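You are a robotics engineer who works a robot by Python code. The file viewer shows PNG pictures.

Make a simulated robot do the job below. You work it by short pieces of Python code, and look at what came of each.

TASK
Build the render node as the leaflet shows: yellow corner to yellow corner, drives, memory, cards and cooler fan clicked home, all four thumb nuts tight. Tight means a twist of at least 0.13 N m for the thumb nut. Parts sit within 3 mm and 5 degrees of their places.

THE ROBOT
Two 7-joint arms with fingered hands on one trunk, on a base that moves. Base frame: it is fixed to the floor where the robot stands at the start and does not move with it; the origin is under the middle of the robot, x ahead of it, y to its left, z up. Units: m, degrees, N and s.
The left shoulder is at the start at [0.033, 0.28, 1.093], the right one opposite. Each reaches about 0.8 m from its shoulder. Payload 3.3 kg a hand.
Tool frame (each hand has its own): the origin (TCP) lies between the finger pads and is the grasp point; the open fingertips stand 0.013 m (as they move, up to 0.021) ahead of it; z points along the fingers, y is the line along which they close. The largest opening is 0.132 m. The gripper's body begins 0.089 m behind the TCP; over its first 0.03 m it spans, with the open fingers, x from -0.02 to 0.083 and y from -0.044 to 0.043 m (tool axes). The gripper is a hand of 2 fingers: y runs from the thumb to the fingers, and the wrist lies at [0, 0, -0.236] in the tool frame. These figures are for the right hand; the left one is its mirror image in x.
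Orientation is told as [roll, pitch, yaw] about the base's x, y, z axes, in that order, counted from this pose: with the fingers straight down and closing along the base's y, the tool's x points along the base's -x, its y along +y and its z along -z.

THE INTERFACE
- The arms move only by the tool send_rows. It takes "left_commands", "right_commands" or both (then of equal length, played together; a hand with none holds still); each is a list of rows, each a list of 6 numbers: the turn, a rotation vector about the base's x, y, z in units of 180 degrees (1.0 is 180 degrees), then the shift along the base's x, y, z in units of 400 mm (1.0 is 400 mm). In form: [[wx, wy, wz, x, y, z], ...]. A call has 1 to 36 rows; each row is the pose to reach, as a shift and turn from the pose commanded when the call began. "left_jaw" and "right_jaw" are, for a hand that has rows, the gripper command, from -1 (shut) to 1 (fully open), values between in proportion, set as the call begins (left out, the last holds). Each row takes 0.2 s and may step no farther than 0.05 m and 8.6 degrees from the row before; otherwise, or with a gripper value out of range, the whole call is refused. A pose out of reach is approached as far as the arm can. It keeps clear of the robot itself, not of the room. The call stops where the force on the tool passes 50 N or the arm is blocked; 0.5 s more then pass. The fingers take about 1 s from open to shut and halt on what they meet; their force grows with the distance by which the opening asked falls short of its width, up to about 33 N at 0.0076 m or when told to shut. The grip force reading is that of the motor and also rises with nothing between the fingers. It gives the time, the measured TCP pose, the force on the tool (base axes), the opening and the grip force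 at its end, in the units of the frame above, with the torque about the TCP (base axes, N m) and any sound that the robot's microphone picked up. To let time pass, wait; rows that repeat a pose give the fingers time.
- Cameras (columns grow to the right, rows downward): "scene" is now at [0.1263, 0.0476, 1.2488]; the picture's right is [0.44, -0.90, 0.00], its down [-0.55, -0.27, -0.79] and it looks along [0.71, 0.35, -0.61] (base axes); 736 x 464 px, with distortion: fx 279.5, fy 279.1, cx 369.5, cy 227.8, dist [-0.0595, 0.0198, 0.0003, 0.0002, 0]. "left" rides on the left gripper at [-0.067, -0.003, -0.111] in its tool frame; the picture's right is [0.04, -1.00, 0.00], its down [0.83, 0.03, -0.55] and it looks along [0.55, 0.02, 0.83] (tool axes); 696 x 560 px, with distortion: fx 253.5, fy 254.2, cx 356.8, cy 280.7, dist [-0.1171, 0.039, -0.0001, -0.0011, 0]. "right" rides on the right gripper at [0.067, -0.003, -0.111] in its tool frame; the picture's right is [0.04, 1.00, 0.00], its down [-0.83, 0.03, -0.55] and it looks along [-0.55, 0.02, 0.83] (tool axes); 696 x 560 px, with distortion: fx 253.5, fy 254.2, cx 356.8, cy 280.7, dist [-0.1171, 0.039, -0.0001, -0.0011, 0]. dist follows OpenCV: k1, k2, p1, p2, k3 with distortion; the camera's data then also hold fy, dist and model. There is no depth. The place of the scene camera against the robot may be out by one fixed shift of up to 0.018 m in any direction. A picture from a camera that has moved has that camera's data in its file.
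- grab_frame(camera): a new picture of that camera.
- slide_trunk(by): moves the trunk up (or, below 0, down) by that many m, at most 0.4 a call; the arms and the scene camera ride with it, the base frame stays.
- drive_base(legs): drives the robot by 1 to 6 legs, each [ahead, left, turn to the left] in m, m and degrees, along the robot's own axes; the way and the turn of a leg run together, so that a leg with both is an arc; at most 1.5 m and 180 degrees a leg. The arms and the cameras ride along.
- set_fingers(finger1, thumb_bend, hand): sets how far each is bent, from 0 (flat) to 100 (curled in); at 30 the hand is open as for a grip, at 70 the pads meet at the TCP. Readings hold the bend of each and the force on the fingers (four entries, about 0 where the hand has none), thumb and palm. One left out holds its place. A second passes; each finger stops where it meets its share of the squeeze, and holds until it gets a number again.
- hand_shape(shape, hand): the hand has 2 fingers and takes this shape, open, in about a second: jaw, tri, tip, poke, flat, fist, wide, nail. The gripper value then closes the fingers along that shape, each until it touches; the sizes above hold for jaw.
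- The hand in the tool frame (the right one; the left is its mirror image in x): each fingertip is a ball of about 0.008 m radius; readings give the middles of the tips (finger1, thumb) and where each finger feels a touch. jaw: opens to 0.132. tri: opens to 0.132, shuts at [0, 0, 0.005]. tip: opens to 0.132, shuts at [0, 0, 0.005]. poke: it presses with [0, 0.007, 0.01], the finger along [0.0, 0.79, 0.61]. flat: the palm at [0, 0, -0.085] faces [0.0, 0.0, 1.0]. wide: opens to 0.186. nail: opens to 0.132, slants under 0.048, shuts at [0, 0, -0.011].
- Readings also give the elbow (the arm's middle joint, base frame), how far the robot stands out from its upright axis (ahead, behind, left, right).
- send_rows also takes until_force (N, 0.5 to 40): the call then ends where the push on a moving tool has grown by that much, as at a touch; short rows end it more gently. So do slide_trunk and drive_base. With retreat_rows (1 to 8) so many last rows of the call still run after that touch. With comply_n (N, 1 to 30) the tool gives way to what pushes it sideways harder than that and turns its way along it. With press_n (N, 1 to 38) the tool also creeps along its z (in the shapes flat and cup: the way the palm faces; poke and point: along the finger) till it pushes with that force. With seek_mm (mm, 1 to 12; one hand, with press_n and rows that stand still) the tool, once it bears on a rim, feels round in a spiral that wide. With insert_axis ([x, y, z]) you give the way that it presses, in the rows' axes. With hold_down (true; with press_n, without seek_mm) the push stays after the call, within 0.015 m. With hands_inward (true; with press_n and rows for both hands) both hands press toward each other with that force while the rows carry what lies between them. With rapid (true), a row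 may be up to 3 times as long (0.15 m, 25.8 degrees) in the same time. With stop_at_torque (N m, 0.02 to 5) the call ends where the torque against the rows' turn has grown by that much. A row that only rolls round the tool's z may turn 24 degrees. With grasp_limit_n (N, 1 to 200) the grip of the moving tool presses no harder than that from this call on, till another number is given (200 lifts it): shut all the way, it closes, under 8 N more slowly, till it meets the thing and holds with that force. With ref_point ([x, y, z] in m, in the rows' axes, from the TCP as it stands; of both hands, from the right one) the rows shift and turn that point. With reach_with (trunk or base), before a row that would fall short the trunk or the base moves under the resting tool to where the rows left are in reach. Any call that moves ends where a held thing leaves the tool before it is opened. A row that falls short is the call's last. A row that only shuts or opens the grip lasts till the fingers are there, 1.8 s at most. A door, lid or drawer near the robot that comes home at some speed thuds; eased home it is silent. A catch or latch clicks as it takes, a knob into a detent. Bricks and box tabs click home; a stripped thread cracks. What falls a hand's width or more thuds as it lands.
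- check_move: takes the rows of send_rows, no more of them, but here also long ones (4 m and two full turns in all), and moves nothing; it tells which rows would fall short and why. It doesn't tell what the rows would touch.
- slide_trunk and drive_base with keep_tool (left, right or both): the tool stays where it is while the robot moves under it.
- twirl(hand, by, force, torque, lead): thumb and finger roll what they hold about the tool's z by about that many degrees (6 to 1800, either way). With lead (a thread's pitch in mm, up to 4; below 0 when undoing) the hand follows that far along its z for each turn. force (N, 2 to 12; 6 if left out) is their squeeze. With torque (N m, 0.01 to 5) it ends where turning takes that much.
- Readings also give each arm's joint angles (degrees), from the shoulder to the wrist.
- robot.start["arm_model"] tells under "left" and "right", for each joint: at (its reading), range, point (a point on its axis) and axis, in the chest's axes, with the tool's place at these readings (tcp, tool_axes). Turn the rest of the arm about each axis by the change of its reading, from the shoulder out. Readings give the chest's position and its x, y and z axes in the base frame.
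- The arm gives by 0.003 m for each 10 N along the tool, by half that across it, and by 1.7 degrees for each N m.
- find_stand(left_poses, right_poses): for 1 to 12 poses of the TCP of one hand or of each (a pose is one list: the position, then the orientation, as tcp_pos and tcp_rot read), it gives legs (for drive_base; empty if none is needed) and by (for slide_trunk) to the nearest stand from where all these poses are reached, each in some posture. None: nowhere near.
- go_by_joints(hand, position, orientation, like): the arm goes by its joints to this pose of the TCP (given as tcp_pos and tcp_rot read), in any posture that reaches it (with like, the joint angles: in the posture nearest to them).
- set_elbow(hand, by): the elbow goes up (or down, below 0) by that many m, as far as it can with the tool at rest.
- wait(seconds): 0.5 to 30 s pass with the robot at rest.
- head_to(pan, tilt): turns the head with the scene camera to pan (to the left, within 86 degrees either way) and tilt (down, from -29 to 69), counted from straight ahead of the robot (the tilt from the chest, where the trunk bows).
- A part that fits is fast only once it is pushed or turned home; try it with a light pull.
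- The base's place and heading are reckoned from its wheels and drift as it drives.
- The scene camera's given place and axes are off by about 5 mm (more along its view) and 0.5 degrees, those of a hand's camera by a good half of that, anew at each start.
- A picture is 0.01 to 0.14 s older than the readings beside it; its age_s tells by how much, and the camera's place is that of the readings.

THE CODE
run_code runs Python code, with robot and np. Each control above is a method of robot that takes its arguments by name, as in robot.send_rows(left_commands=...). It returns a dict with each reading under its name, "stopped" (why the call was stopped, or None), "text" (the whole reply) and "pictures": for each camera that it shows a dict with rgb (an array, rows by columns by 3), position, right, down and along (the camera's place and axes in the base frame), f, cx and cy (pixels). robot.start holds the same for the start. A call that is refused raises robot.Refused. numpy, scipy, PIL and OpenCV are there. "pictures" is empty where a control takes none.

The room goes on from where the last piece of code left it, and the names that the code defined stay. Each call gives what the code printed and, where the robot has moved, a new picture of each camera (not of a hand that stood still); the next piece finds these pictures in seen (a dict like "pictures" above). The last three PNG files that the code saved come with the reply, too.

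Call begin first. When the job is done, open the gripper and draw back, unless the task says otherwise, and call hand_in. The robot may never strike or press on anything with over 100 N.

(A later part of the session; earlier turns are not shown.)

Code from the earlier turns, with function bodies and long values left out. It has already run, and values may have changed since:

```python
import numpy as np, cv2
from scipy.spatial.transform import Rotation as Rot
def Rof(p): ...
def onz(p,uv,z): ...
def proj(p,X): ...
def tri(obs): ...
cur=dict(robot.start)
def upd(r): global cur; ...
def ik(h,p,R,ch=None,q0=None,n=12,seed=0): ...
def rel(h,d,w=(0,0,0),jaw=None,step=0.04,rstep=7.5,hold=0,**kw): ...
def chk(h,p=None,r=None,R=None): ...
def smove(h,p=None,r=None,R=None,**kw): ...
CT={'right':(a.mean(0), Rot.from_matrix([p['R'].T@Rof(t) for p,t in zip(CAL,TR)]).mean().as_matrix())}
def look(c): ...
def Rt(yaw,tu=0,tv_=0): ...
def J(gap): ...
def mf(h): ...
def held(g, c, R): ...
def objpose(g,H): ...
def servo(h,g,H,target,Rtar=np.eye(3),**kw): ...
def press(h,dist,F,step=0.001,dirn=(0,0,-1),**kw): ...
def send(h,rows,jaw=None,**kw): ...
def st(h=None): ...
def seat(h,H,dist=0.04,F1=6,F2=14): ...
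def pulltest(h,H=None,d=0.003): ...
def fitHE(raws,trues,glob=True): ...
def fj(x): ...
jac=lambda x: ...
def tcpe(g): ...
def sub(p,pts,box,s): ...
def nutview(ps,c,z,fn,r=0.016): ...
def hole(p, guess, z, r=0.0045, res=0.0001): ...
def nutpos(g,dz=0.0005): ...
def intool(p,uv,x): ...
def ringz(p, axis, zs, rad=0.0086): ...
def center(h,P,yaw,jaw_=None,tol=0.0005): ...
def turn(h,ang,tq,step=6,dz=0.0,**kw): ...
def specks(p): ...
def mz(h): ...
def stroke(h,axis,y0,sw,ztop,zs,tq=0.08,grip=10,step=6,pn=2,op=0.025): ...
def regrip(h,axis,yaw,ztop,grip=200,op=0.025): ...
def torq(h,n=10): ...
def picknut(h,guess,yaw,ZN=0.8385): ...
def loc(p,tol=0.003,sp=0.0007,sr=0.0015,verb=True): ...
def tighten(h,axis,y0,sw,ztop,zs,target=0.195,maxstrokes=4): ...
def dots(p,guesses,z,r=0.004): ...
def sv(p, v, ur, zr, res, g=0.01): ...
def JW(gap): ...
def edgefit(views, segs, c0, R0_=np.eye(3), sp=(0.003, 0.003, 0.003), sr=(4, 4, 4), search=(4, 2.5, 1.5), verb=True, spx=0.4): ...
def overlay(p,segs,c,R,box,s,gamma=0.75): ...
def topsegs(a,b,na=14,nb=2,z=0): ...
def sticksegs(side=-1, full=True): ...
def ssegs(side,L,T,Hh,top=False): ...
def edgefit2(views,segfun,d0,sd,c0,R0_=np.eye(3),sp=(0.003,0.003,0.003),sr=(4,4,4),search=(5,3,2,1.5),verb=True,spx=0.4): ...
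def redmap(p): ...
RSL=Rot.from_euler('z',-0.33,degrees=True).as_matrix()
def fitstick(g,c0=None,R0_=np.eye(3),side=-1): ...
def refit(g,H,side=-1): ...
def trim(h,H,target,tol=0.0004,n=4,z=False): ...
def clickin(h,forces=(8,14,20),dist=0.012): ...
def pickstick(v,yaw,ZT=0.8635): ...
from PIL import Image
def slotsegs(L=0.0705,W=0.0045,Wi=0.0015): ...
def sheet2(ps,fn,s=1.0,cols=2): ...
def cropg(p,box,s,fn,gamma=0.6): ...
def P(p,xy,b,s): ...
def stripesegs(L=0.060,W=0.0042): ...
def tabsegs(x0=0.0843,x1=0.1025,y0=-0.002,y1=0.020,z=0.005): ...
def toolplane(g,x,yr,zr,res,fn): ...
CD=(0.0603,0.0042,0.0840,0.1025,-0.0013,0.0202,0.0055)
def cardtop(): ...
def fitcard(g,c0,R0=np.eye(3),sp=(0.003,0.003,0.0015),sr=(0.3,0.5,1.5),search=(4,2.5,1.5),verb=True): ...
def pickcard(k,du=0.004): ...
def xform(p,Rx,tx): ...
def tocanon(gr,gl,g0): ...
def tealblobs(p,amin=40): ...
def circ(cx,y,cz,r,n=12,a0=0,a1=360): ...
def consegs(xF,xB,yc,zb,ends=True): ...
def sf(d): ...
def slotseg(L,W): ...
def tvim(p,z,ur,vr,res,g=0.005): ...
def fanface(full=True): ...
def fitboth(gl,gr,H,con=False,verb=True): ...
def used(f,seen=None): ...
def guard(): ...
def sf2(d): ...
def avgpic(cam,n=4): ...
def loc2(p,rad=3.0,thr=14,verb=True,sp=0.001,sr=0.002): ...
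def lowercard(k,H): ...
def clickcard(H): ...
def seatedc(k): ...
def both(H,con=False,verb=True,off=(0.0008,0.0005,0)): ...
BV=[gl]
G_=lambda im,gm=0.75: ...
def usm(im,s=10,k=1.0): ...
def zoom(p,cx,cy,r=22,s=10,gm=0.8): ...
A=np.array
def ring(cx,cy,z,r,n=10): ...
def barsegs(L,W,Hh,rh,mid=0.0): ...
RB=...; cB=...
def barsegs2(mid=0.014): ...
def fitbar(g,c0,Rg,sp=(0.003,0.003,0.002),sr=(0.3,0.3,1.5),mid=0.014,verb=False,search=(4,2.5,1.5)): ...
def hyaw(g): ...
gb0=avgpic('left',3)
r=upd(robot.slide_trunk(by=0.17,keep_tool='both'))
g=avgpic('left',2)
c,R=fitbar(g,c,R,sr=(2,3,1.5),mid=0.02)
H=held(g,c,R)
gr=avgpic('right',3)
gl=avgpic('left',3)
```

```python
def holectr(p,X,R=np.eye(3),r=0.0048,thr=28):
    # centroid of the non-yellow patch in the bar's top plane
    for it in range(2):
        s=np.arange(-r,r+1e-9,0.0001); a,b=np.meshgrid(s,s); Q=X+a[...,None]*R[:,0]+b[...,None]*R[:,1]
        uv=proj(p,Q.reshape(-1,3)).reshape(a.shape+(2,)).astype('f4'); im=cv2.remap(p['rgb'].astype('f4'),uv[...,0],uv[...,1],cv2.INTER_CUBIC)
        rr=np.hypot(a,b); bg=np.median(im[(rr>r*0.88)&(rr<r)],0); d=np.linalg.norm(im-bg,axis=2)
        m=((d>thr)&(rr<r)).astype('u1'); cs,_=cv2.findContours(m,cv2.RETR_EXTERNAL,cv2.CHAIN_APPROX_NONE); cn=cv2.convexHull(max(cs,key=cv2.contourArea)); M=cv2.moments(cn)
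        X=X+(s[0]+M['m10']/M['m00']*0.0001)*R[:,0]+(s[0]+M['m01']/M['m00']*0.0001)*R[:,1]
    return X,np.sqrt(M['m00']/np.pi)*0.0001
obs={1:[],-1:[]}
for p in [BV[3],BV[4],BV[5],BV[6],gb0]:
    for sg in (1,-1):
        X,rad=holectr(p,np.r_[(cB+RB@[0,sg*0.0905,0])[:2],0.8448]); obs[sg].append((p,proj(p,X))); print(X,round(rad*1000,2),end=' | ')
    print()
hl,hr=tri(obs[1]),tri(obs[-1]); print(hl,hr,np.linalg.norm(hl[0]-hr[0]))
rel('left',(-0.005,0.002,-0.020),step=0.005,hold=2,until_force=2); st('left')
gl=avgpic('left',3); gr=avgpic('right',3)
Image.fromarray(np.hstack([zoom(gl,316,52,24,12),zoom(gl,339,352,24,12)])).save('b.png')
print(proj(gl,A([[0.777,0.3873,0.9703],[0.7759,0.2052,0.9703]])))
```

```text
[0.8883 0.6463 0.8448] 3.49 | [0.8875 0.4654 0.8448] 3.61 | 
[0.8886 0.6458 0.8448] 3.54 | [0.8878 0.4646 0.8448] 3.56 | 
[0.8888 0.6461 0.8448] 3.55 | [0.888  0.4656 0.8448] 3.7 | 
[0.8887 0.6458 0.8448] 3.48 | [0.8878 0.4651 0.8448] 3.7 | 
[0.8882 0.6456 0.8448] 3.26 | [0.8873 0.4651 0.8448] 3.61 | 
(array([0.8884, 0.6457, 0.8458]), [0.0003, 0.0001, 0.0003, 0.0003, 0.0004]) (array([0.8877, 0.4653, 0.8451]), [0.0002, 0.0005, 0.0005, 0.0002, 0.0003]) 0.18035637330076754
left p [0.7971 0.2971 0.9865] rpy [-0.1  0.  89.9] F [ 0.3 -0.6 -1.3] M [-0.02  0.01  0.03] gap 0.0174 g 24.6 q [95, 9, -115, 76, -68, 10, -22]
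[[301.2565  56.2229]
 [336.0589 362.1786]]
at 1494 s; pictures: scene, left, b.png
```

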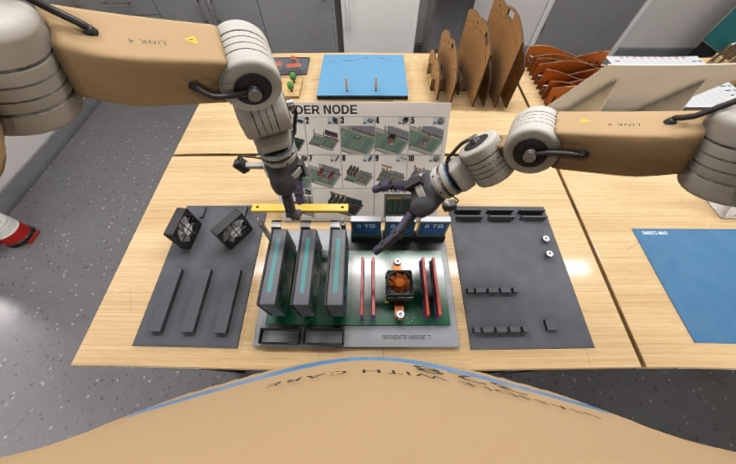

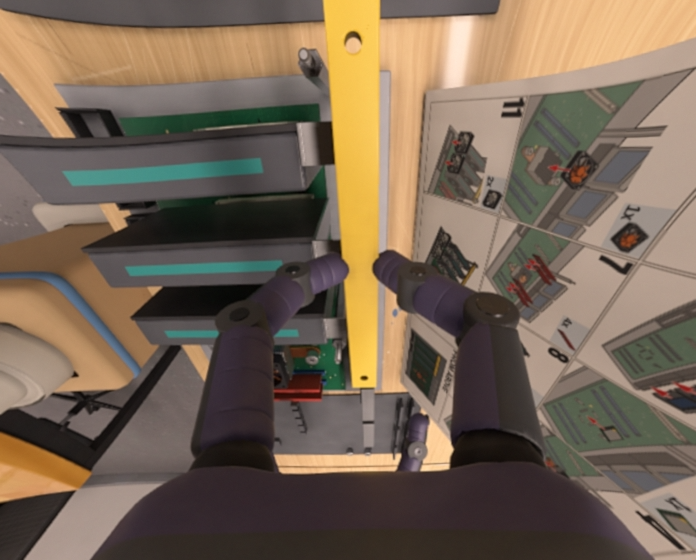

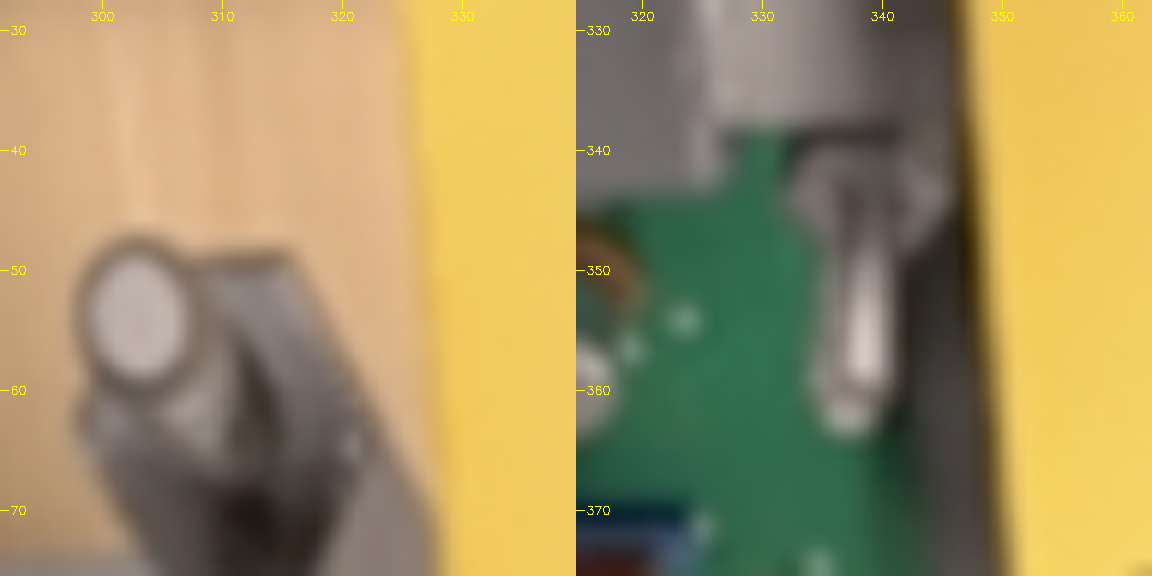

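```python
for z in (0.969,0.9703,0.9715):
    a,b=onz(gl,A([303.0,54.0]),z),onz(gl,A([337.2,362.1]),z); print(z,a,b,np.linalg.norm(a-b))
# bar as it lay under the hand before the grip (level, z known) versus now
c,R=objpose(gl,H); 
for sg in (1,-1):
    X,rad=holectr(gl,np.r_[(c+R@[0,sg*0.0905,0])[:2],c[2]]); uv=proj(gl,X); print(sg,X,uv, 'before grip',obs[sg][-1][1])
print(gl['position'],tcpe(gl), gb0['position'],tcpe(gb0))
cs_,Rs_,_=edgefit2([gl],lambda d:[[(tuple(seatedc(k)-seatedc(2)+RSL@A(a)),tuple(seatedc(k)-seatedc(2)+RSL@A(b)),n) for k in (3,2) for a,b,n in stripesegs(*CD[:2])]],(0,),(1,),seatedc(2),np.eye(3),sp=(0.002,0.002,0.001),sr=(0.1,0.1,0.3)); print('stripes off',((cs_-seatedc(2))*1000).round(2))
cropg(gr,(290,230,400,330),9,'a.png',0.8)
```

```text
0.969 [0.7776 0.3882 0.969 ] [0.7766 0.2036 0.969 ] 0.18457493576918588
0.9703 [0.7778 0.388  0.9703] [0.7768 0.2053 0.9703] 0.1827000913909418
0.9715 [0.778  0.3877 0.9715] [0.777  0.2068 0.9715] 0.18096946581102435
1 [0.7976 0.3877 0.9848] [352.6636  41.7661] before grip [349.669   43.4258]
-1 [0.7969 0.2051 0.9848] [363.7128 377.6541] before grip [361.8729 378.0388]
[0.7977 0.3637 1.097 ] [0.7966 0.2974 0.9866] [0.8898 0.6224 0.9555] [0.8882 0.5561 0.8451]
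fit c [0.6833 0.2795 0.9464] rot [-0.13 -0.06  0.06] dims [0.] res [{0: -0.1, 1: 0.2, 2: 0.0, 3: -0.2, 4: -0.1, 5: -0.0, 6: 0.4, 7: -0.0}]
stripes off [1.29 0.66 0.94]
at 1494 s; pictures: a.png
```

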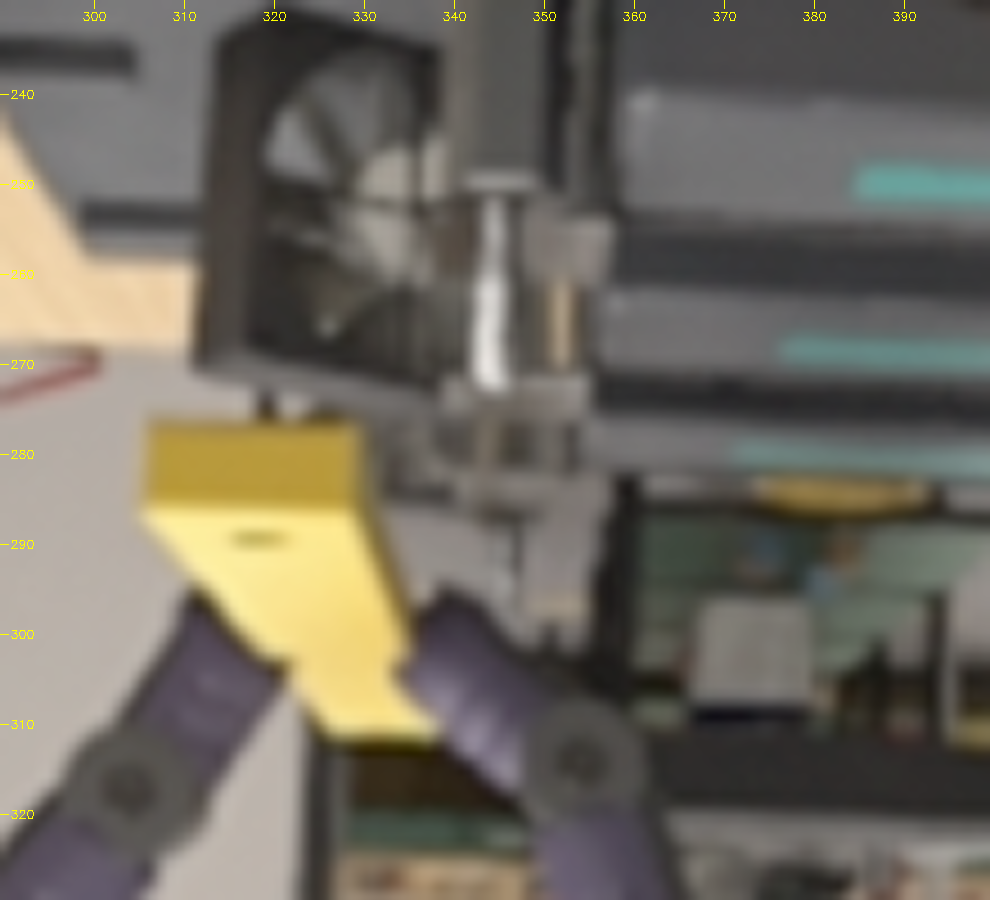

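```python
STR=[(tuple(seatedc(k)-seatedc(2)+RSL@A(a)),tuple(seatedc(k)-seatedc(2)+RSL@A(b)),n) for k in (3,2) for a,b,n in stripesegs(*CD[:2])]
def loc3(g,verb=True,segs=None):
    c_,R_,_=edgefit2([g],lambda d:[STR if segs is None else segs],(0,),(1,),seatedc(2),np.eye(3),sp=(0.002,0.002,0.001),sr=(0.1,0.1,0.3),verb=False)
    if verb: print('loc3',((seatedc(2)-c_)*1000).round(2),np.degrees(Rot.from_matrix(R_.T).as_rotvec()).round(2))
    q=xform(g,R_.T,seatedc(2)-R_.T@c_); t,Rc=CT[g['cam']]; q['Rv']=Rof(q)@Rc.T; q['tcpv']=q['position']-q['Rv']@t; return q
gl3=loc3(gl)
ZT_=0.9703
PL,PR=onz(gl3,A([303.0,54.0]),ZT_),onz(gl3,A([337.2,362.1]),ZT_); print('posts',PL,PR,np.linalg.norm(PL-PR))
def holes_at(g,zz): return [onz(g,uv,zz) for uv in (A([352.66,41.77]),A([363.71,377.65]))]
zz=min(np.arange(0.980,0.990,0.0001),key=lambda z:abs(np.linalg.norm(np.subtract(*holes_at(gl3,z)))-np.linalg.norm(PL-PR)))
hL,hR=holes_at(gl3,zz); print('holes',hL,hR,gl3['tcpv'])
def yawR(a,b): d=a-b; return Rot.from_rotvec([0,0,np.arctan2(-d[0],d[1])]).as_matrix()
Rb=yawR(hL,hR); cb=(hL+hR)/2
def endsegs(L=0.1027,W=0.009,T=0.0078): return [((-W*.7,-L,0),(W*.7,-L,0),8),((-W*.7,-L,-T),(W*.7,-L,-T),8),((W,-L,-0.002),(W,-L,-T+0.002),3),((-W,-L,-0.002),(-W,-L,-T+0.002),3)]
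c_,R_,d_=edgefit2([gr],lambda d:[endsegs(0.1027,0.009,d[0])],(0.0078,),(0.002,),cb,Rb,sp=(0.003,0.0003,0.003),sr=(0.01,4,0.01),search=(5,3,2,1.5))
rollv=np.degrees(Rot.from_matrix(R_@Rb.T).as_rotvec())[1]
H=held(gl3,cb,Rot.from_rotvec([0,np.radians(rollv),0]).as_matrix()@Rb); RP=yawR(PL,PR); CP=(PL+PR)/2
print('right cam offset',((c_-cb)*1000).round(1),'post tip px',proj(gr,PR+(c_-cb)))
```

```text
loc3 [-1.29 -0.66 -0.94] [ 0.13  0.06 -0.06]
posts [0.7768 0.387  0.9703] [0.7757 0.206  0.9703] 0.18104358079700608
holes [0.7965 0.3867 0.9847] [0.7956 0.2057 0.9847] [0.7953 0.2966 0.9856]
fit c [0.797  0.2962 0.9837] rot [ 0.   -1.48 -0.27] dims [0.0076] res [{0: 0.0, 1: 0.0, 2: 0.0, 3: -0.1}]
right cam offset [ 0.9 -0.  -1. ] post tip px [344.6843 272.6755]
at 1494 s; pictures: none, as the robot has not moved
```

```python
servo('left',gl3,H,np.r_[CP[:2],0.9815],RP,step=0.004,hold=2,until_force=2)
def trimbar(n=5,tol=0.0003):
    for i in range(n):
        g=loc3(avgpic('left',2),verb=False); c,R=objpose(g,H); e=np.r_[CP[:2]-c[:2],0]; w=np.degrees(Rot.from_matrix(RP@R.T).as_rotvec()); print('bar',c,'err',(e*1000).round(2),w.round(2))
        if np.abs(e).max()<tol and abs(w[2])<0.17: break
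        rel('left',e*0.7,(0,0,w[2]*0.7 if abs(w[2])>0.12 else 0),hold=1)
    return g
gl=trimbar(); gr=avgpic('right',2); st('left')
c,R=objpose(gl,H); print('tip px',proj(gl,PL),'hole bottom px',proj(gl,c+R@[0,0.0905,-0.0076]),'hole top px',proj(gl,c+R@[0,0.0905,0]))
Image.fromarray(np.hstack([zoom(gl,353,45,20,14),zoom(gr,345,275,20,14)])).save('a.png')
```

```text
obj at [0.7961 0.2962 0.9847] rot err [ 0.    1.48 -0.08] move [-19.8   0.2  -3.2]
bar [0.7765 0.297  0.9816] err [-0.28 -0.53  0.  ] [-0.06  0.01 -0.04]
bar [0.7759 0.2966 0.9818] err [ 0.31 -0.11  0.  ] [ 0.   -0.02 -0.02]
bar [0.7759 0.2966 0.9819] err [ 0.28 -0.09  0.  ] [ 0.01 -0.02 -0.03]
left p [0.7764 0.2985 0.9838] rpy [ 1.3  0.  89.8] F [0.8 0.5 0. ] M [ 0.04 -0.02  0.01] gap 0.0176 g 24.7 q [94, 10, -114, 81, -68, 9, -19]
tip px [354.6919  50.3138] hole bottom px [353.4567  47.4601] hole top px [352.6592  41.7611]
at 1497 s; pictures: scene, left, a.png
```

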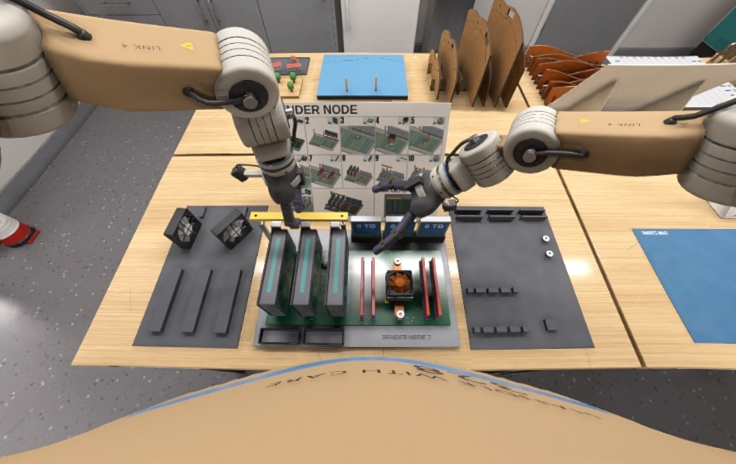

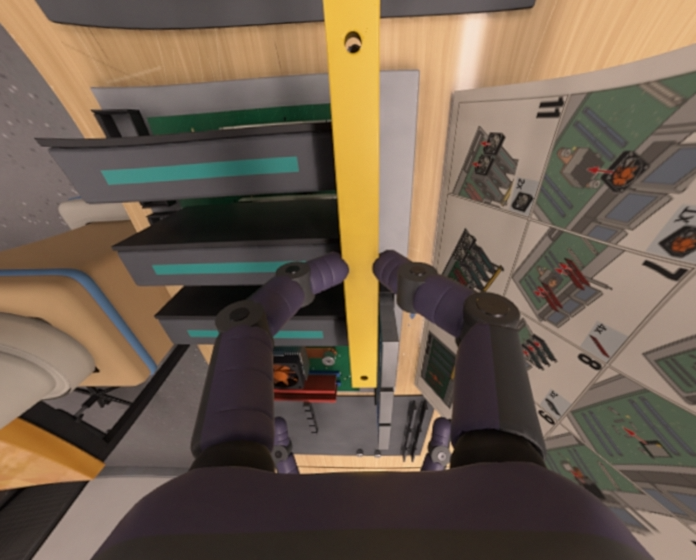

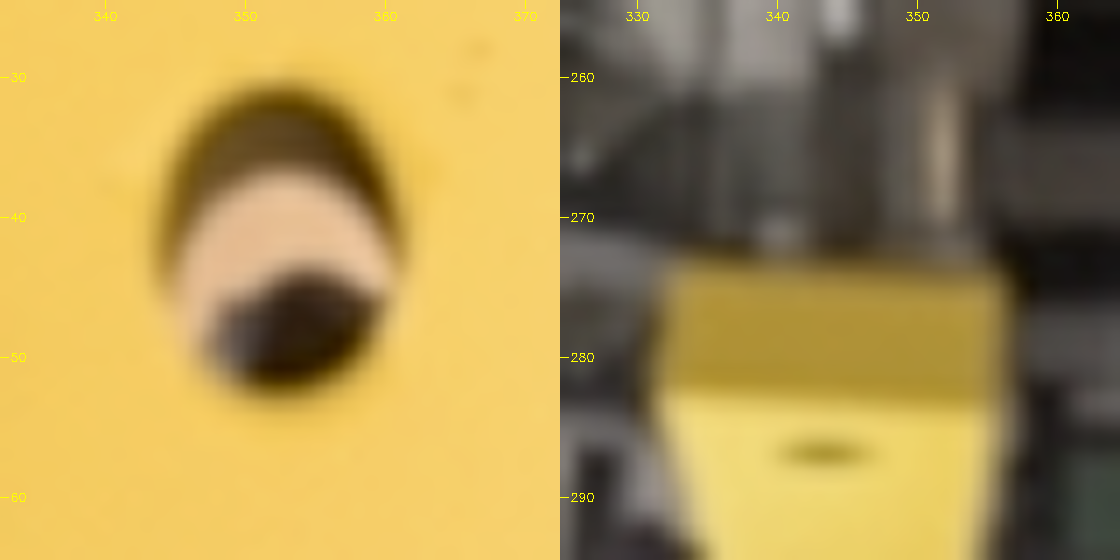

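```python
press('left',0.028,2.5,step=0.0008); st('left')
gl=loc3(avgpic('left',2)); c,R=objpose(gl,H); print(c,np.degrees(Rot.from_matrix(R).as_rotvec()).round(2)); gr=avgpic('right',2)
Image.fromarray(np.hstack([zoom(gl,353,40,28,10),zoom(gr,345,262,28,10)])).save('a.png')
```

```text
STOPPED stopped in row 30 (left hand): the force on the tool changed by as much as was asked; the commanded pose now l
left p [0.7783 0.2982 0.9611] rpy [ 1.3  0.  89.8] F [-0.2  0.2  0.2] M [-0.02 -0.03 -0.07] gap 0.0173 g 25.2 q [92, 9, -115, 78, -66, 8, -20]
loc3 [-0.95 -0.68 -0.44] [ 0.15  0.04 -0.09]
[0.7764 0.2967 0.9602] [ 0.05 -0.03 -0.32]
at 1504 s; pictures: scene, left, a.png
```

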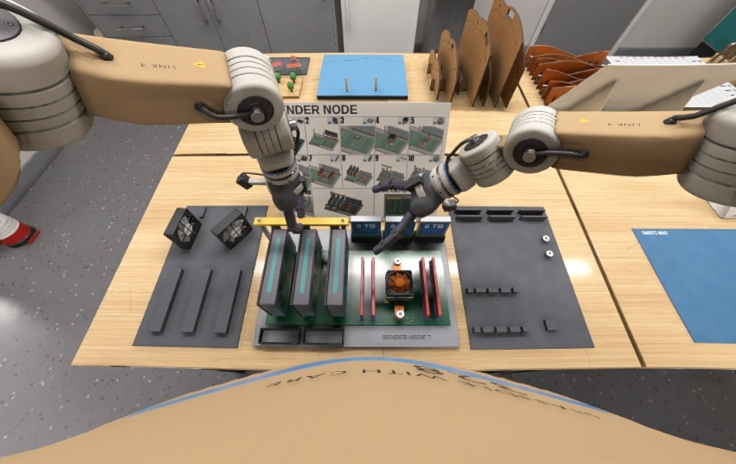

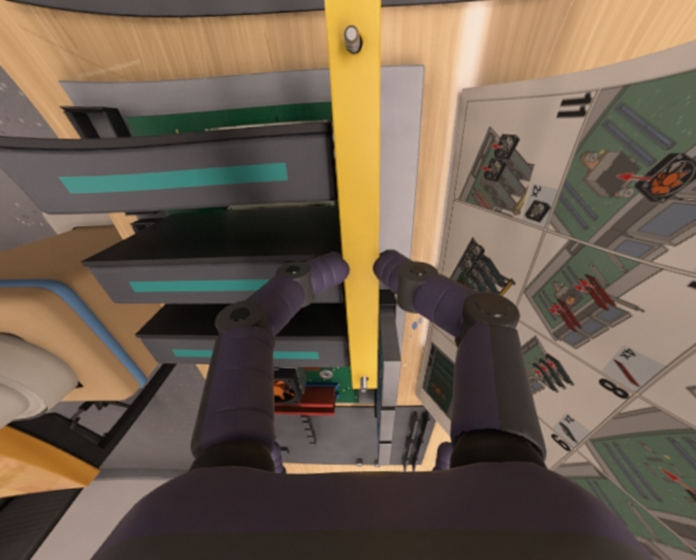

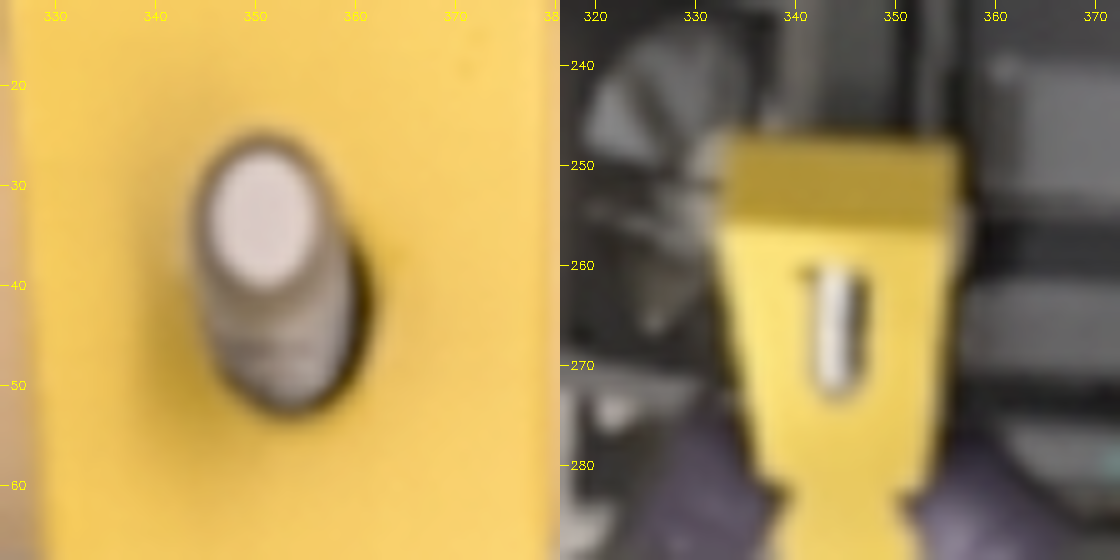

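```python
send('left',[[0]*6]*4,jaw=J(0.034)); st('left')
gl=loc3(avgpic('left',2)); gr=avgpic('right',2)
c_,R_,d_=edgefit2([gr],lambda d:[endsegs(0.1027,0.009,d[0])],(0.0076,),(0.0005,),np.r_[CP[:2],0.958],RP,sp=(0.003,0.0003,0.003),sr=(0.01,2,0.01),search=(5,3,2,1.5))
for uv in (1,-1):
    X,_=holectr(gl,np.r_[(CP+RP@[0,uv*0.0905,0])[:2],0.959]); 
c,R=fitbar(gl,np.r_[CP[:2],0.959],RP,sr=(1,0.01,1),mid=0.02)
rel('left',(0,0,0.05),step=0.01,hold=1)
smove('left',(0.76,0.30,1.03),R=Rt(90),step=0.02,hold=2)
gr=avgpic('right',3)
Image.fromarray(zoom(gr,345,255,36,12,0.7)).save('a.png')
```

```text
left p [0.7783 0.2985 0.9608] rpy [ 1.3  0.  89.8] F [-0.1  0.4 -1. ] M [-0.01 -0.02 -0.03] gap 0.032 g 0.1 q [92, 9, -115, 78, -66, 7, -20]
loc3 [-0.75 -0.69 -0.4 ] [ 0.25  0.03 -0.07]
fit c [0.7775 0.2964 0.9592] rot [ 0.01 -1.76 -0.35] dims [0.0074] res [{0: -0.0, 1: -0.0, 2: 0.7, 3: -0.2}]
bar [0.7766 0.2965 0.9587] [-0.9  -0.   -0.31]
at 1508 s; pictures: scene, left, a.png
```

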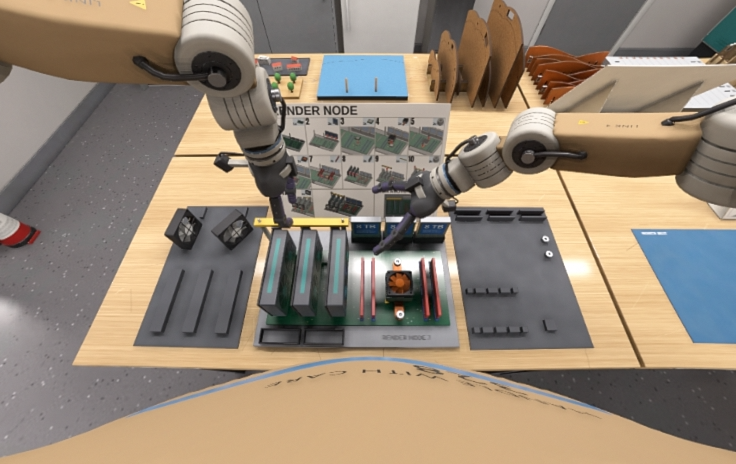

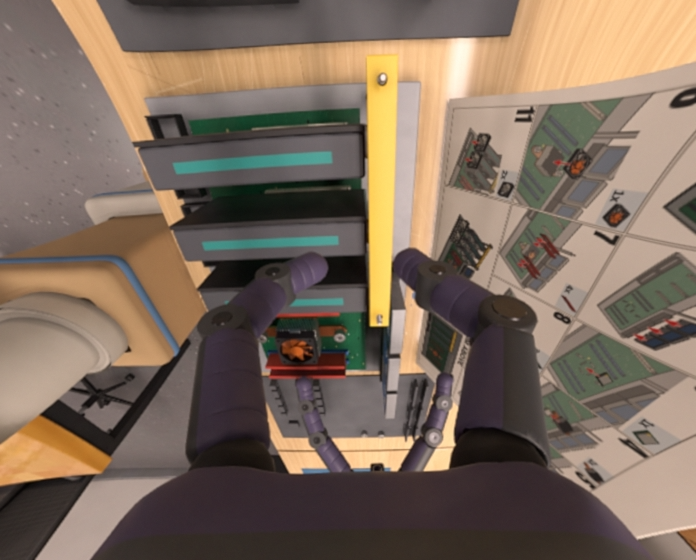

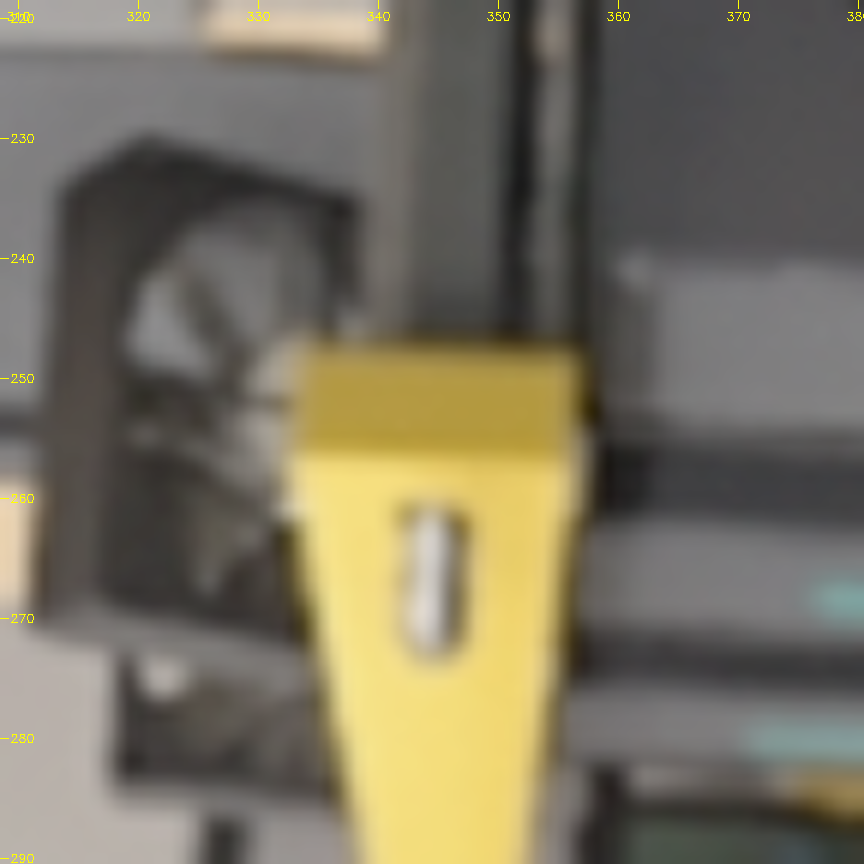

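```python
smove('right',(0.72,-0.02,1.01),R=Rt(90,25),step=0.025)
smove('right',(0.70,-0.20,0.97),R=Rt(90),step=0.03); st('right')
def ikb(h,p,R):
    s=ik(h,np.array(p),R,q0=np.array(cur[h+'_joint angles'])); return s[0]
for h,yaws in (('right',(90,180,0)),('left',(0,90,180))):
    for p in [(0.557,0.13,0.85),(0.557,0.075,0.85),(0.7757,0.206,0.975)]:
        for y in yaws: print(h,p,y,chk(h,p,None,Rt(y)).split('\n')[0][:130])
```

```text
right p [ 0.7008 -0.2005  0.9696] rpy [ 0.5 -0.2 89.9] F [ 0.3 -0.2 -0.2] M [ 0.06 -0.02  0.03] gap 0.132 g 0.1 q [99, 50, -124, 110, -62, -3, -32]
right (0.557, 0.13, 0.85) 90 right hand would fall short: row 10 (row 10: the arm would meet the robot's body; short by 0.014 m and 0.0 degrees; the last pose 
right (0.557, 0.13, 0.85) 180 every row is in reach
right (0.557, 0.13, 0.85) 0 every row is in reach
right (0.557, 0.075, 0.85) 90 every row is in reach
right (0.557, 0.075, 0.85) 180 every row is in reach
right (0.557, 0.075, 0.85) 0 every row is in reach
right (0.7757, 0.206, 0.975) 90 right hand would fall short: row 10, 11 (row 10: the arm would meet the robot's body; short by 0.028 m and 0.0 degrees; no clear p
right (0.7757, 0.206, 0.975) 180 right hand would fall short: row 11, 12, 13 (row 11: the arm would meet the robot's body; short by 0.004 m and 1.0 degrees; no cle
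right (0.7757, 0.206, 0.975) 0 right hand would fall short: row 11, 12 (row 11: the arm would meet the robot's body; short by 0.03 m and 7.0 degrees; no clear po
left (0.557, 0.13, 0.85) 0 left hand would fall short: row 11, 12 (row 11: the arm would meet the robot's body; short by 0.015 m and 4.0 degrees; no clear po
left (0.557, 0.13, 0.85) 90 left hand would fall short: row 8, 9 (row 8: the arm would meet the robot's body; short by 0.009 m and 0.0 degrees; no clear postu
left (0.557, 0.13, 0.85) 180 left hand would fall short: row 12, 13 (row 12: the arm would meet the robot's body; short by 0.011 m and 3.0 degrees; no clear po
left (0.557, 0.075, 0.85) 0 left hand would fall short: row 9, 10, 11, 12 (row 9: the arm would meet the robot's body; short by 0.016 m and 4.0 degrees; no cl
left (0.557, 0.075, 0.85) 90 left hand would fall short: row 7, 8, 9 (row 7: the arm would meet the robot's body; short by 0.027 m and 0.0 degrees; no clear po
left (0.557, 0.075, 0.85) 180 left hand would fall short: row 10, 11, 12, 13 (row 10: the arm would meet the robot's body; short by 0.017 m and 4.0 degrees; no 
left (0.7757, 0.206, 0.975) 0 every row is in reach
left (0.7757, 0.206, 0.975) 90 every row is in reach
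left (0.7757, 0.206, 0.975) 180 every row is in reach
at 1512 s; pictures: scene, right
```

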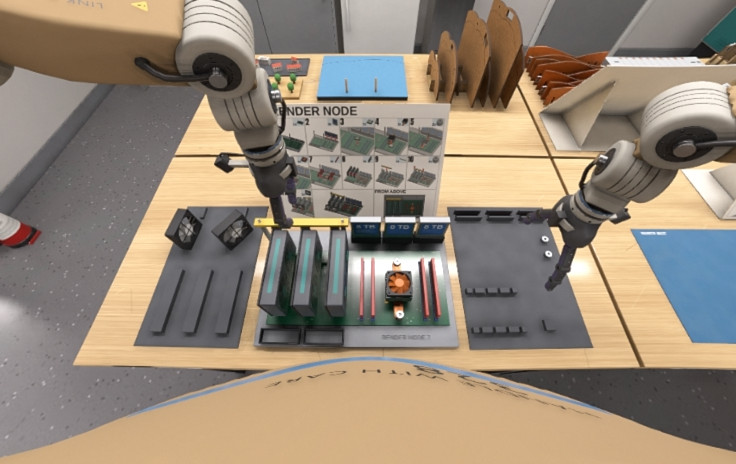

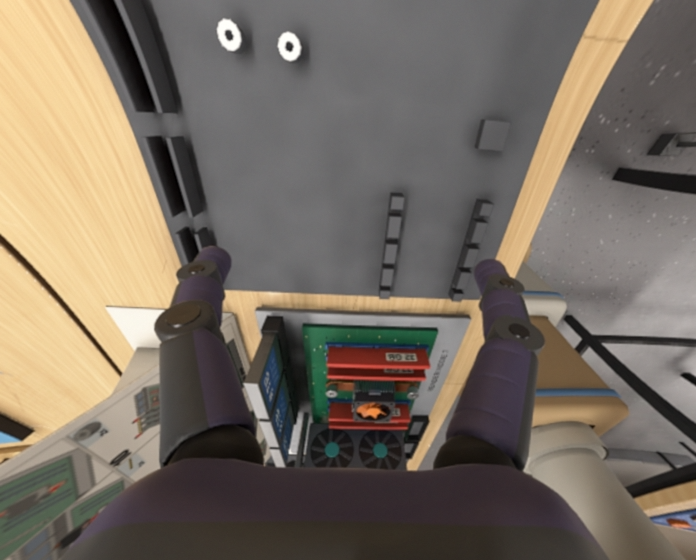

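```python
for p in [(0.748,0.125,0.857),(0.748,0.135,0.857),(0.68,0.213,0.961),(0.65,0.213,0.961),(0.72,0.213,0.961),(0.557,0.17,0.85)]:
    for h,yaws in (('right',(180,135,90,0)),('left',(0,45,90,180))):
        print(p,h,[ (y,chk(h,p,None,Rt(y)).startswith('every')) for y in yaws])
```

```text
(0.748, 0.125, 0.857) right [(180, False), (135, False), (90, False), (0, False)]
(0.748, 0.125, 0.857) left [(0, False), (45, False), (90, False), (180, False)]
(0.748, 0.135, 0.857) right [(180, False), (135, False), (90, False), (0, False)]
(0.748, 0.135, 0.857) left [(0, False), (45, False), (90, False), (180, False)]
(0.68, 0.213, 0.961) right [(180, False), (135, False), (90, False), (0, False)]
(0.68, 0.213, 0.961) left [(0, True), (45, True), (90, True), (180, True)]
(0.65, 0.213, 0.961) right [(180, False), (135, False), (90, False), (0, False)]
(0.65, 0.213, 0.961) left [(0, True), (45, True), (90, True), (180, True)]
(0.72, 0.213, 0.961) right [(180, False), (135, False), (90, False), (0, False)]
(0.72, 0.213, 0.961) left [(0, True), (45, True), (90, True), (180, True)]
(0.557, 0.17, 0.85) right [(180, False), (135, False), (90, False), (0, False)]
(0.557, 0.17, 0.85) left [(0, True), (45, True), (90, True), (180, True)]
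at 1512 s; pictures: scene
```

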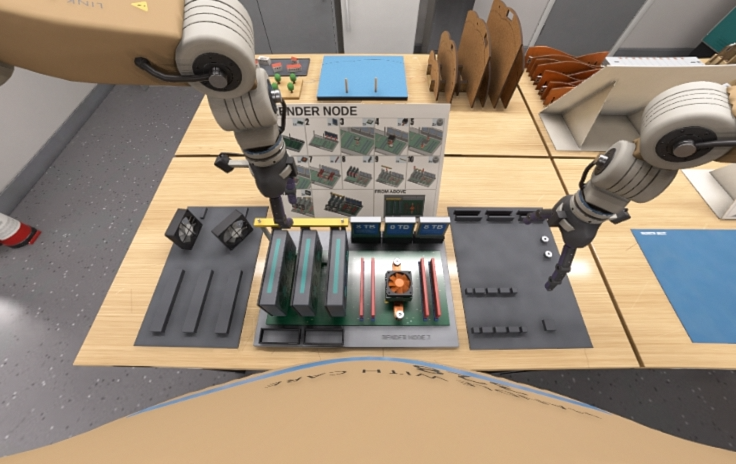

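```python
for p in [(0.557,0.15,0.85),(0.557,0.14,0.85),(0.565,0.14,0.85),(0.748,0.14,0.857)]:
    print(p,'left',[ (y,chk('left',p,None,Rt(y)).startswith('every')) for y in (0,45,90,180)])
smove('left',(0.70,0.56,1.02),R=Rt(90),step=0.035)
for p in [(0.748,0.135,0.857),(0.68,0.213,0.961),(0.557,0.14,0.85),(0.557,0.15,0.85),(0.557,0.17,0.85),(0.7757,0.206,0.975),(0.7768,0.387,0.975)]:
    print(p,'right',[ (y,chk('right',p,None,Rt(y)).startswith('every')) for y in (180,135,90,45,0)])
```

```text
(0.557, 0.15, 0.85) left [(0, False), (45, False), (90, False), (180, True)]
(0.557, 0.14, 0.85) left [(0, False), (45, False), (90, False), (180, False)]
(0.565, 0.14, 0.85) left [(0, False), (45, False), (90, False), (180, False)]
(0.748, 0.14, 0.857) left [(0, False), (45, False), (90, False), (180, False)]
(0.748, 0.135, 0.857) right [(180, False), (135, False), (90, False), (45, False), (0, False)]
(0.68, 0.213, 0.961) right [(180, False), (135, False), (90, False), (45, False), (0, False)]
(0.557, 0.14, 0.85) right [(180, True), (135, True), (90, False), (45, True), (0, True)]
(0.557, 0.15, 0.85) right [(180, False), (135, False), (90, False), (45, False), (0, True)]
(0.557, 0.17, 0.85) right [(180, False), (135, False), (90, False), (45, False), (0, False)]
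(0.7757, 0.206, 0.975) right [(180, False), (135, False), (90, False), (45, False), (0, False)]
(0.7768, 0.387, 0.975) right [(180, False), (135, False), (90, False), (45, False), (0, False)]
at 1514 s; pictures: scene, left
```

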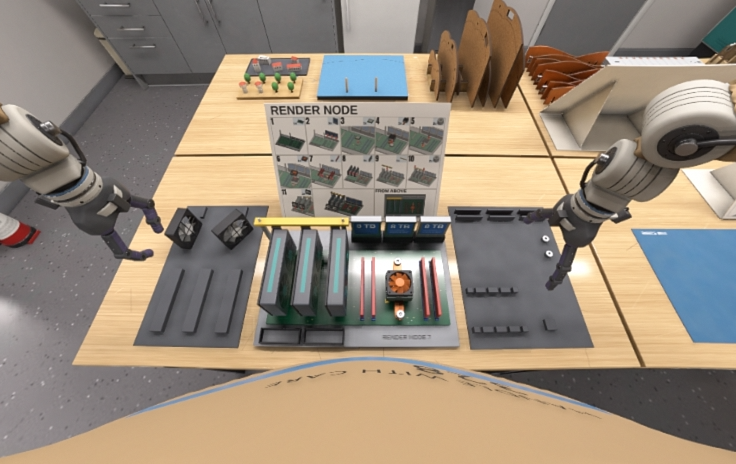

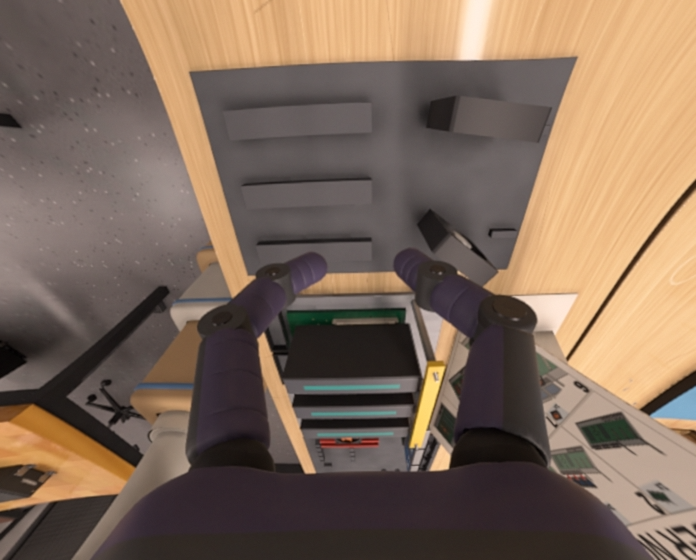

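```python
for t in (8,12,16,20):
    print(t,[(p,chk('right',p,None,Rt(90,t)).startswith('every')) for p in [(0.66,0.213,0.961),(0.66,0.213,0.99),(0.70,0.213,0.961),(0.752,-0.3155,0.84),(0.798,-0.319,0.84)]])
```

```text
8 [((0.66, 0.213, 0.961), True), ((0.66, 0.213, 0.99), True), ((0.7, 0.213, 0.961), True), ((0.752, -0.3155, 0.84), True), ((0.798, -0.319, 0.84), True)]
12 [((0.66, 0.213, 0.961), True), ((0.66, 0.213, 0.99), True), ((0.7, 0.213, 0.961), True), ((0.752, -0.3155, 0.84), True), ((0.798, -0.319, 0.84), True)]
16 [((0.66, 0.213, 0.961), True), ((0.66, 0.213, 0.99), True), ((0.7, 0.213, 0.961), True), ((0.752, -0.3155, 0.84), True), ((0.798, -0.319, 0.84), True)]
20 [((0.66, 0.213, 0.961), True), ((0.66, 0.213, 0.99), True), ((0.7, 0.213, 0.961), True), ((0.752, -0.3155, 0.84), True), ((0.798, -0.319, 0.84), False)]
at 1514 s; pictures: scene
```

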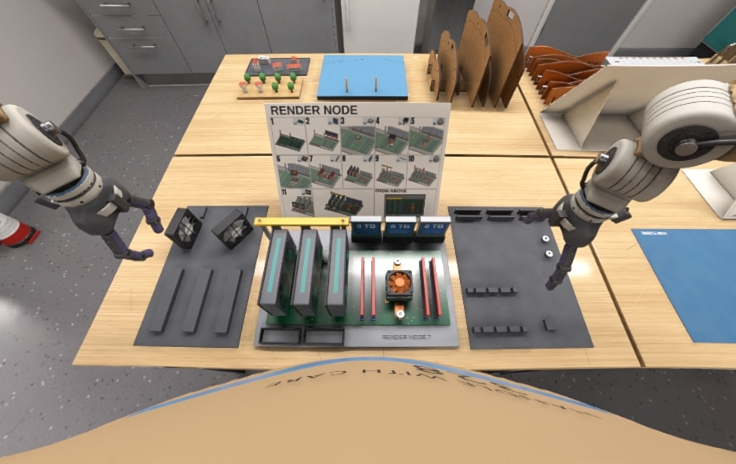

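```python
upd(robot.hand_shape(shape='tip',hand='right')); upd(robot.hand_shape(shape='tip',hand='left'))
def picknut2(h,guess,R_,ZN,op=0.030):
    off=R_@[0,0,-0.005]+[0,0,-0.0045]   # TCP from the nut's top: ball centres 4.5 mm below it
    smove(h,np.r_[guess[:2],ZN+0.04]+off,R=R_,jaw=J(op),step=0.02,hold=3); g=look(h)
    c=hole(g,guess,ZN); print(c,tcpe(g)); assert np.linalg.norm(c[:2]-guess[:2])<0.005
    rel(h,np.r_[c[:2],ZN+0.016]+off-tcpe(g),step=0.012,hold=2); g=look(h); c=hole(g,c,ZN); print(c,tcpe(g))
    r=rel(h,np.r_[c[:2],ZN]+off-tcpe(g),step=0.004,hold=2,until_force=3); g=look(h); c=hole(g,c,ZN); e=np.r_[c[:2],ZN]+off-tcpe(g); print(c,tcpe(g),'err',(e*1000).round(1)); st(h)
    return g,c,e
RN=Rt(90,10)
g,c,e=picknut2('right',A([0.752,-0.3155]),RN,0.8388)
Image.fromarray(zoom(g,350,265,50,7)).save('a.png')
```

```text
[ 0.7535 -0.3138  0.8388] [ 0.7528 -0.316   0.8783]
[ 0.7535 -0.3144  0.8388] [ 0.7546 -0.3165  0.8555]
[ 0.753  -0.3138  0.8388] [ 0.7528 -0.3138  0.8393] err [ 0.2 -0.9 -0. ]
right p [ 0.7524 -0.3137  0.8392] rpy [-0.3 -9.8 90.4] F [0.5 0.3 0.1] M [-0.01 -0.01 -0.01] gap 0.0286 g 0.1 q [74, 46, -126, 55, -40, 24, -70]
at 1521 s; pictures: scene, right, left, a.png
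```

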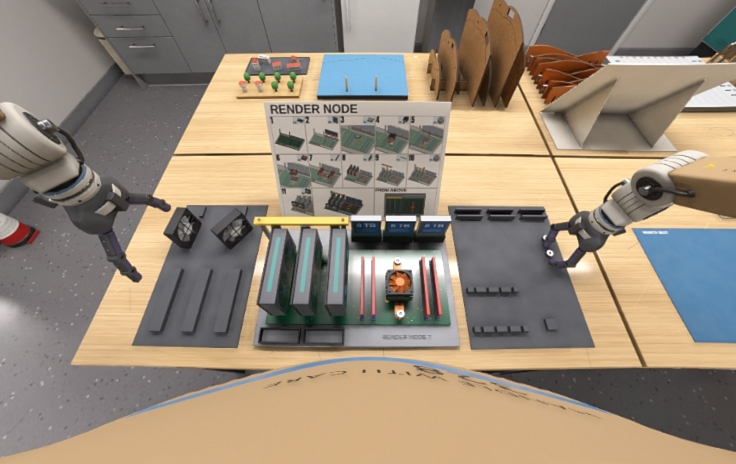

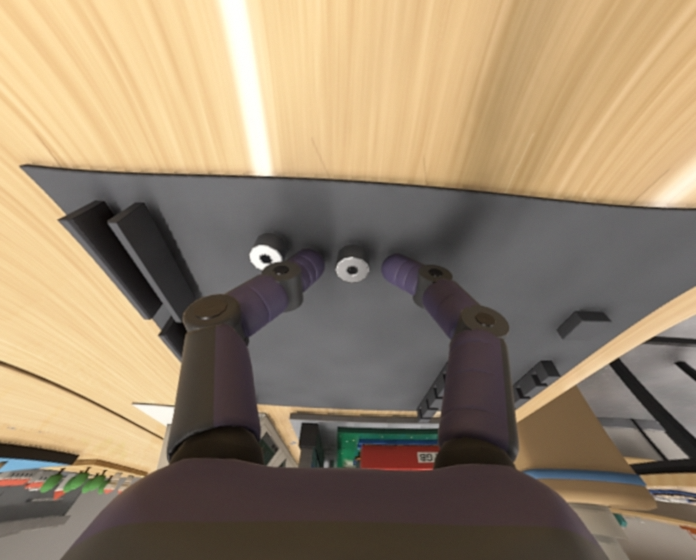

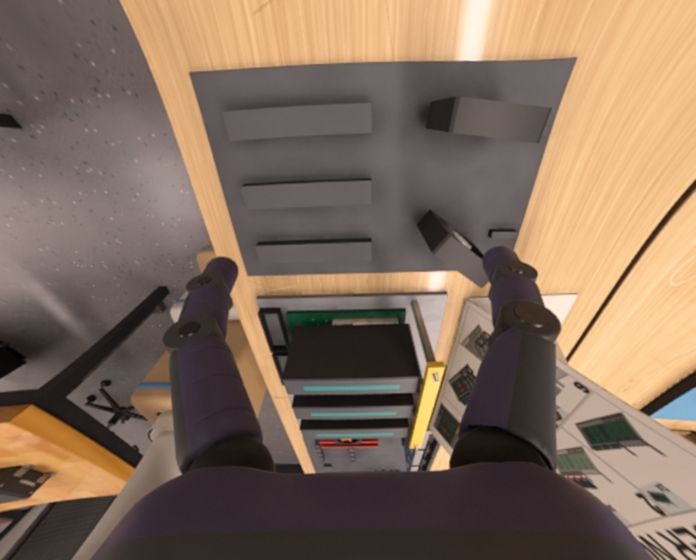

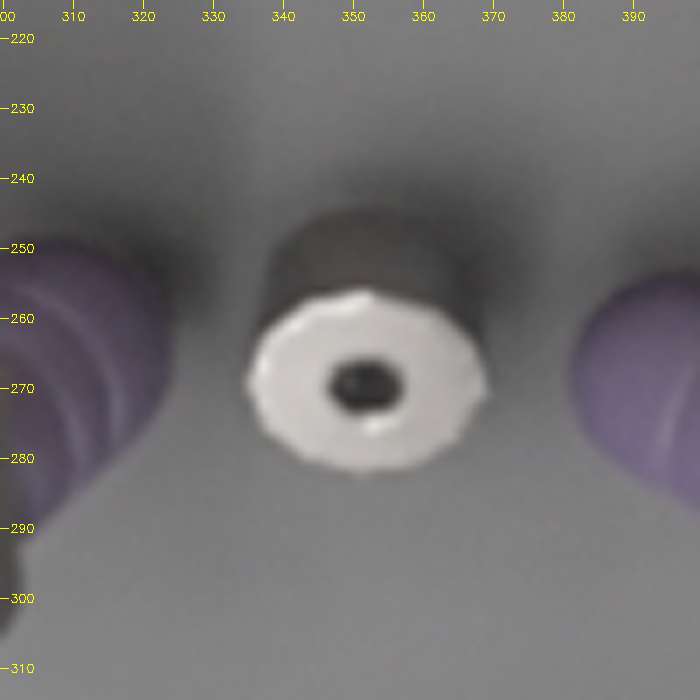

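```python
rel('right',(0,e[1]*0.8,0),hold=2); g=look('right'); c=hole(g,c,0.8388); print(c,tcpe(g))
send('right',[[0]*6]*4,jaw=-1,grasp_limit_n=10); st('right')
rel('right',(0,0,0.015),step=0.004,hold=2); st('right'); print(cur['right_touch'])
g=look('right'); Image.fromarray(zoom(g,350,265,40,6)).save('a.png')
smove('right',(0.74,-0.28,0.99),R=RN,step=0.025)
smove('right',(0.69,0.05,1.0),R=RN,step=0.03)
smove('right',(0.70,0.2125,0.985),R=RN,step=0.02,hold=2); st('right')
g=avgpic('right',2); Image.fromarray(zoom(g,350,265,60,6)).save('b.png')
```

```text
[ 0.753  -0.3138  0.8388] [ 0.7528 -0.3145  0.8395]
right p [ 0.7526 -0.3141  0.8394] rpy [-0.1 -9.7 90.4] F [ 0.4 -0.8  0.3] M [0.   0.   0.03] gap 0.0127 g 4.4 q [74, 46, -126, 55, -40, 24, -70]
right p [ 0.7527 -0.3146  0.8538] rpy [-0.2 -9.7 90.4] F [ 0.8 -0.8  0. ] M [-0.02 -0.   -0.06] gap 0.0129 g 4.9 q [77, 48, -126, 59, -42, 23, -70]
[[0.001, 0.0099, 0.0048], [0.0012, -0.0077, 0.0048]]
right p [0.699  0.2118 0.9833] rpy [-0.3 -9.9 89.9] F [-0.1 -0.3 -0.1] M [-0.   -0.01  0.  ] gap 0.0129 g 4.5 q [88, -14, -106, 74, -64, 2, -1]
at 1534 s; pictures: scene, right, a.png, b.png
```

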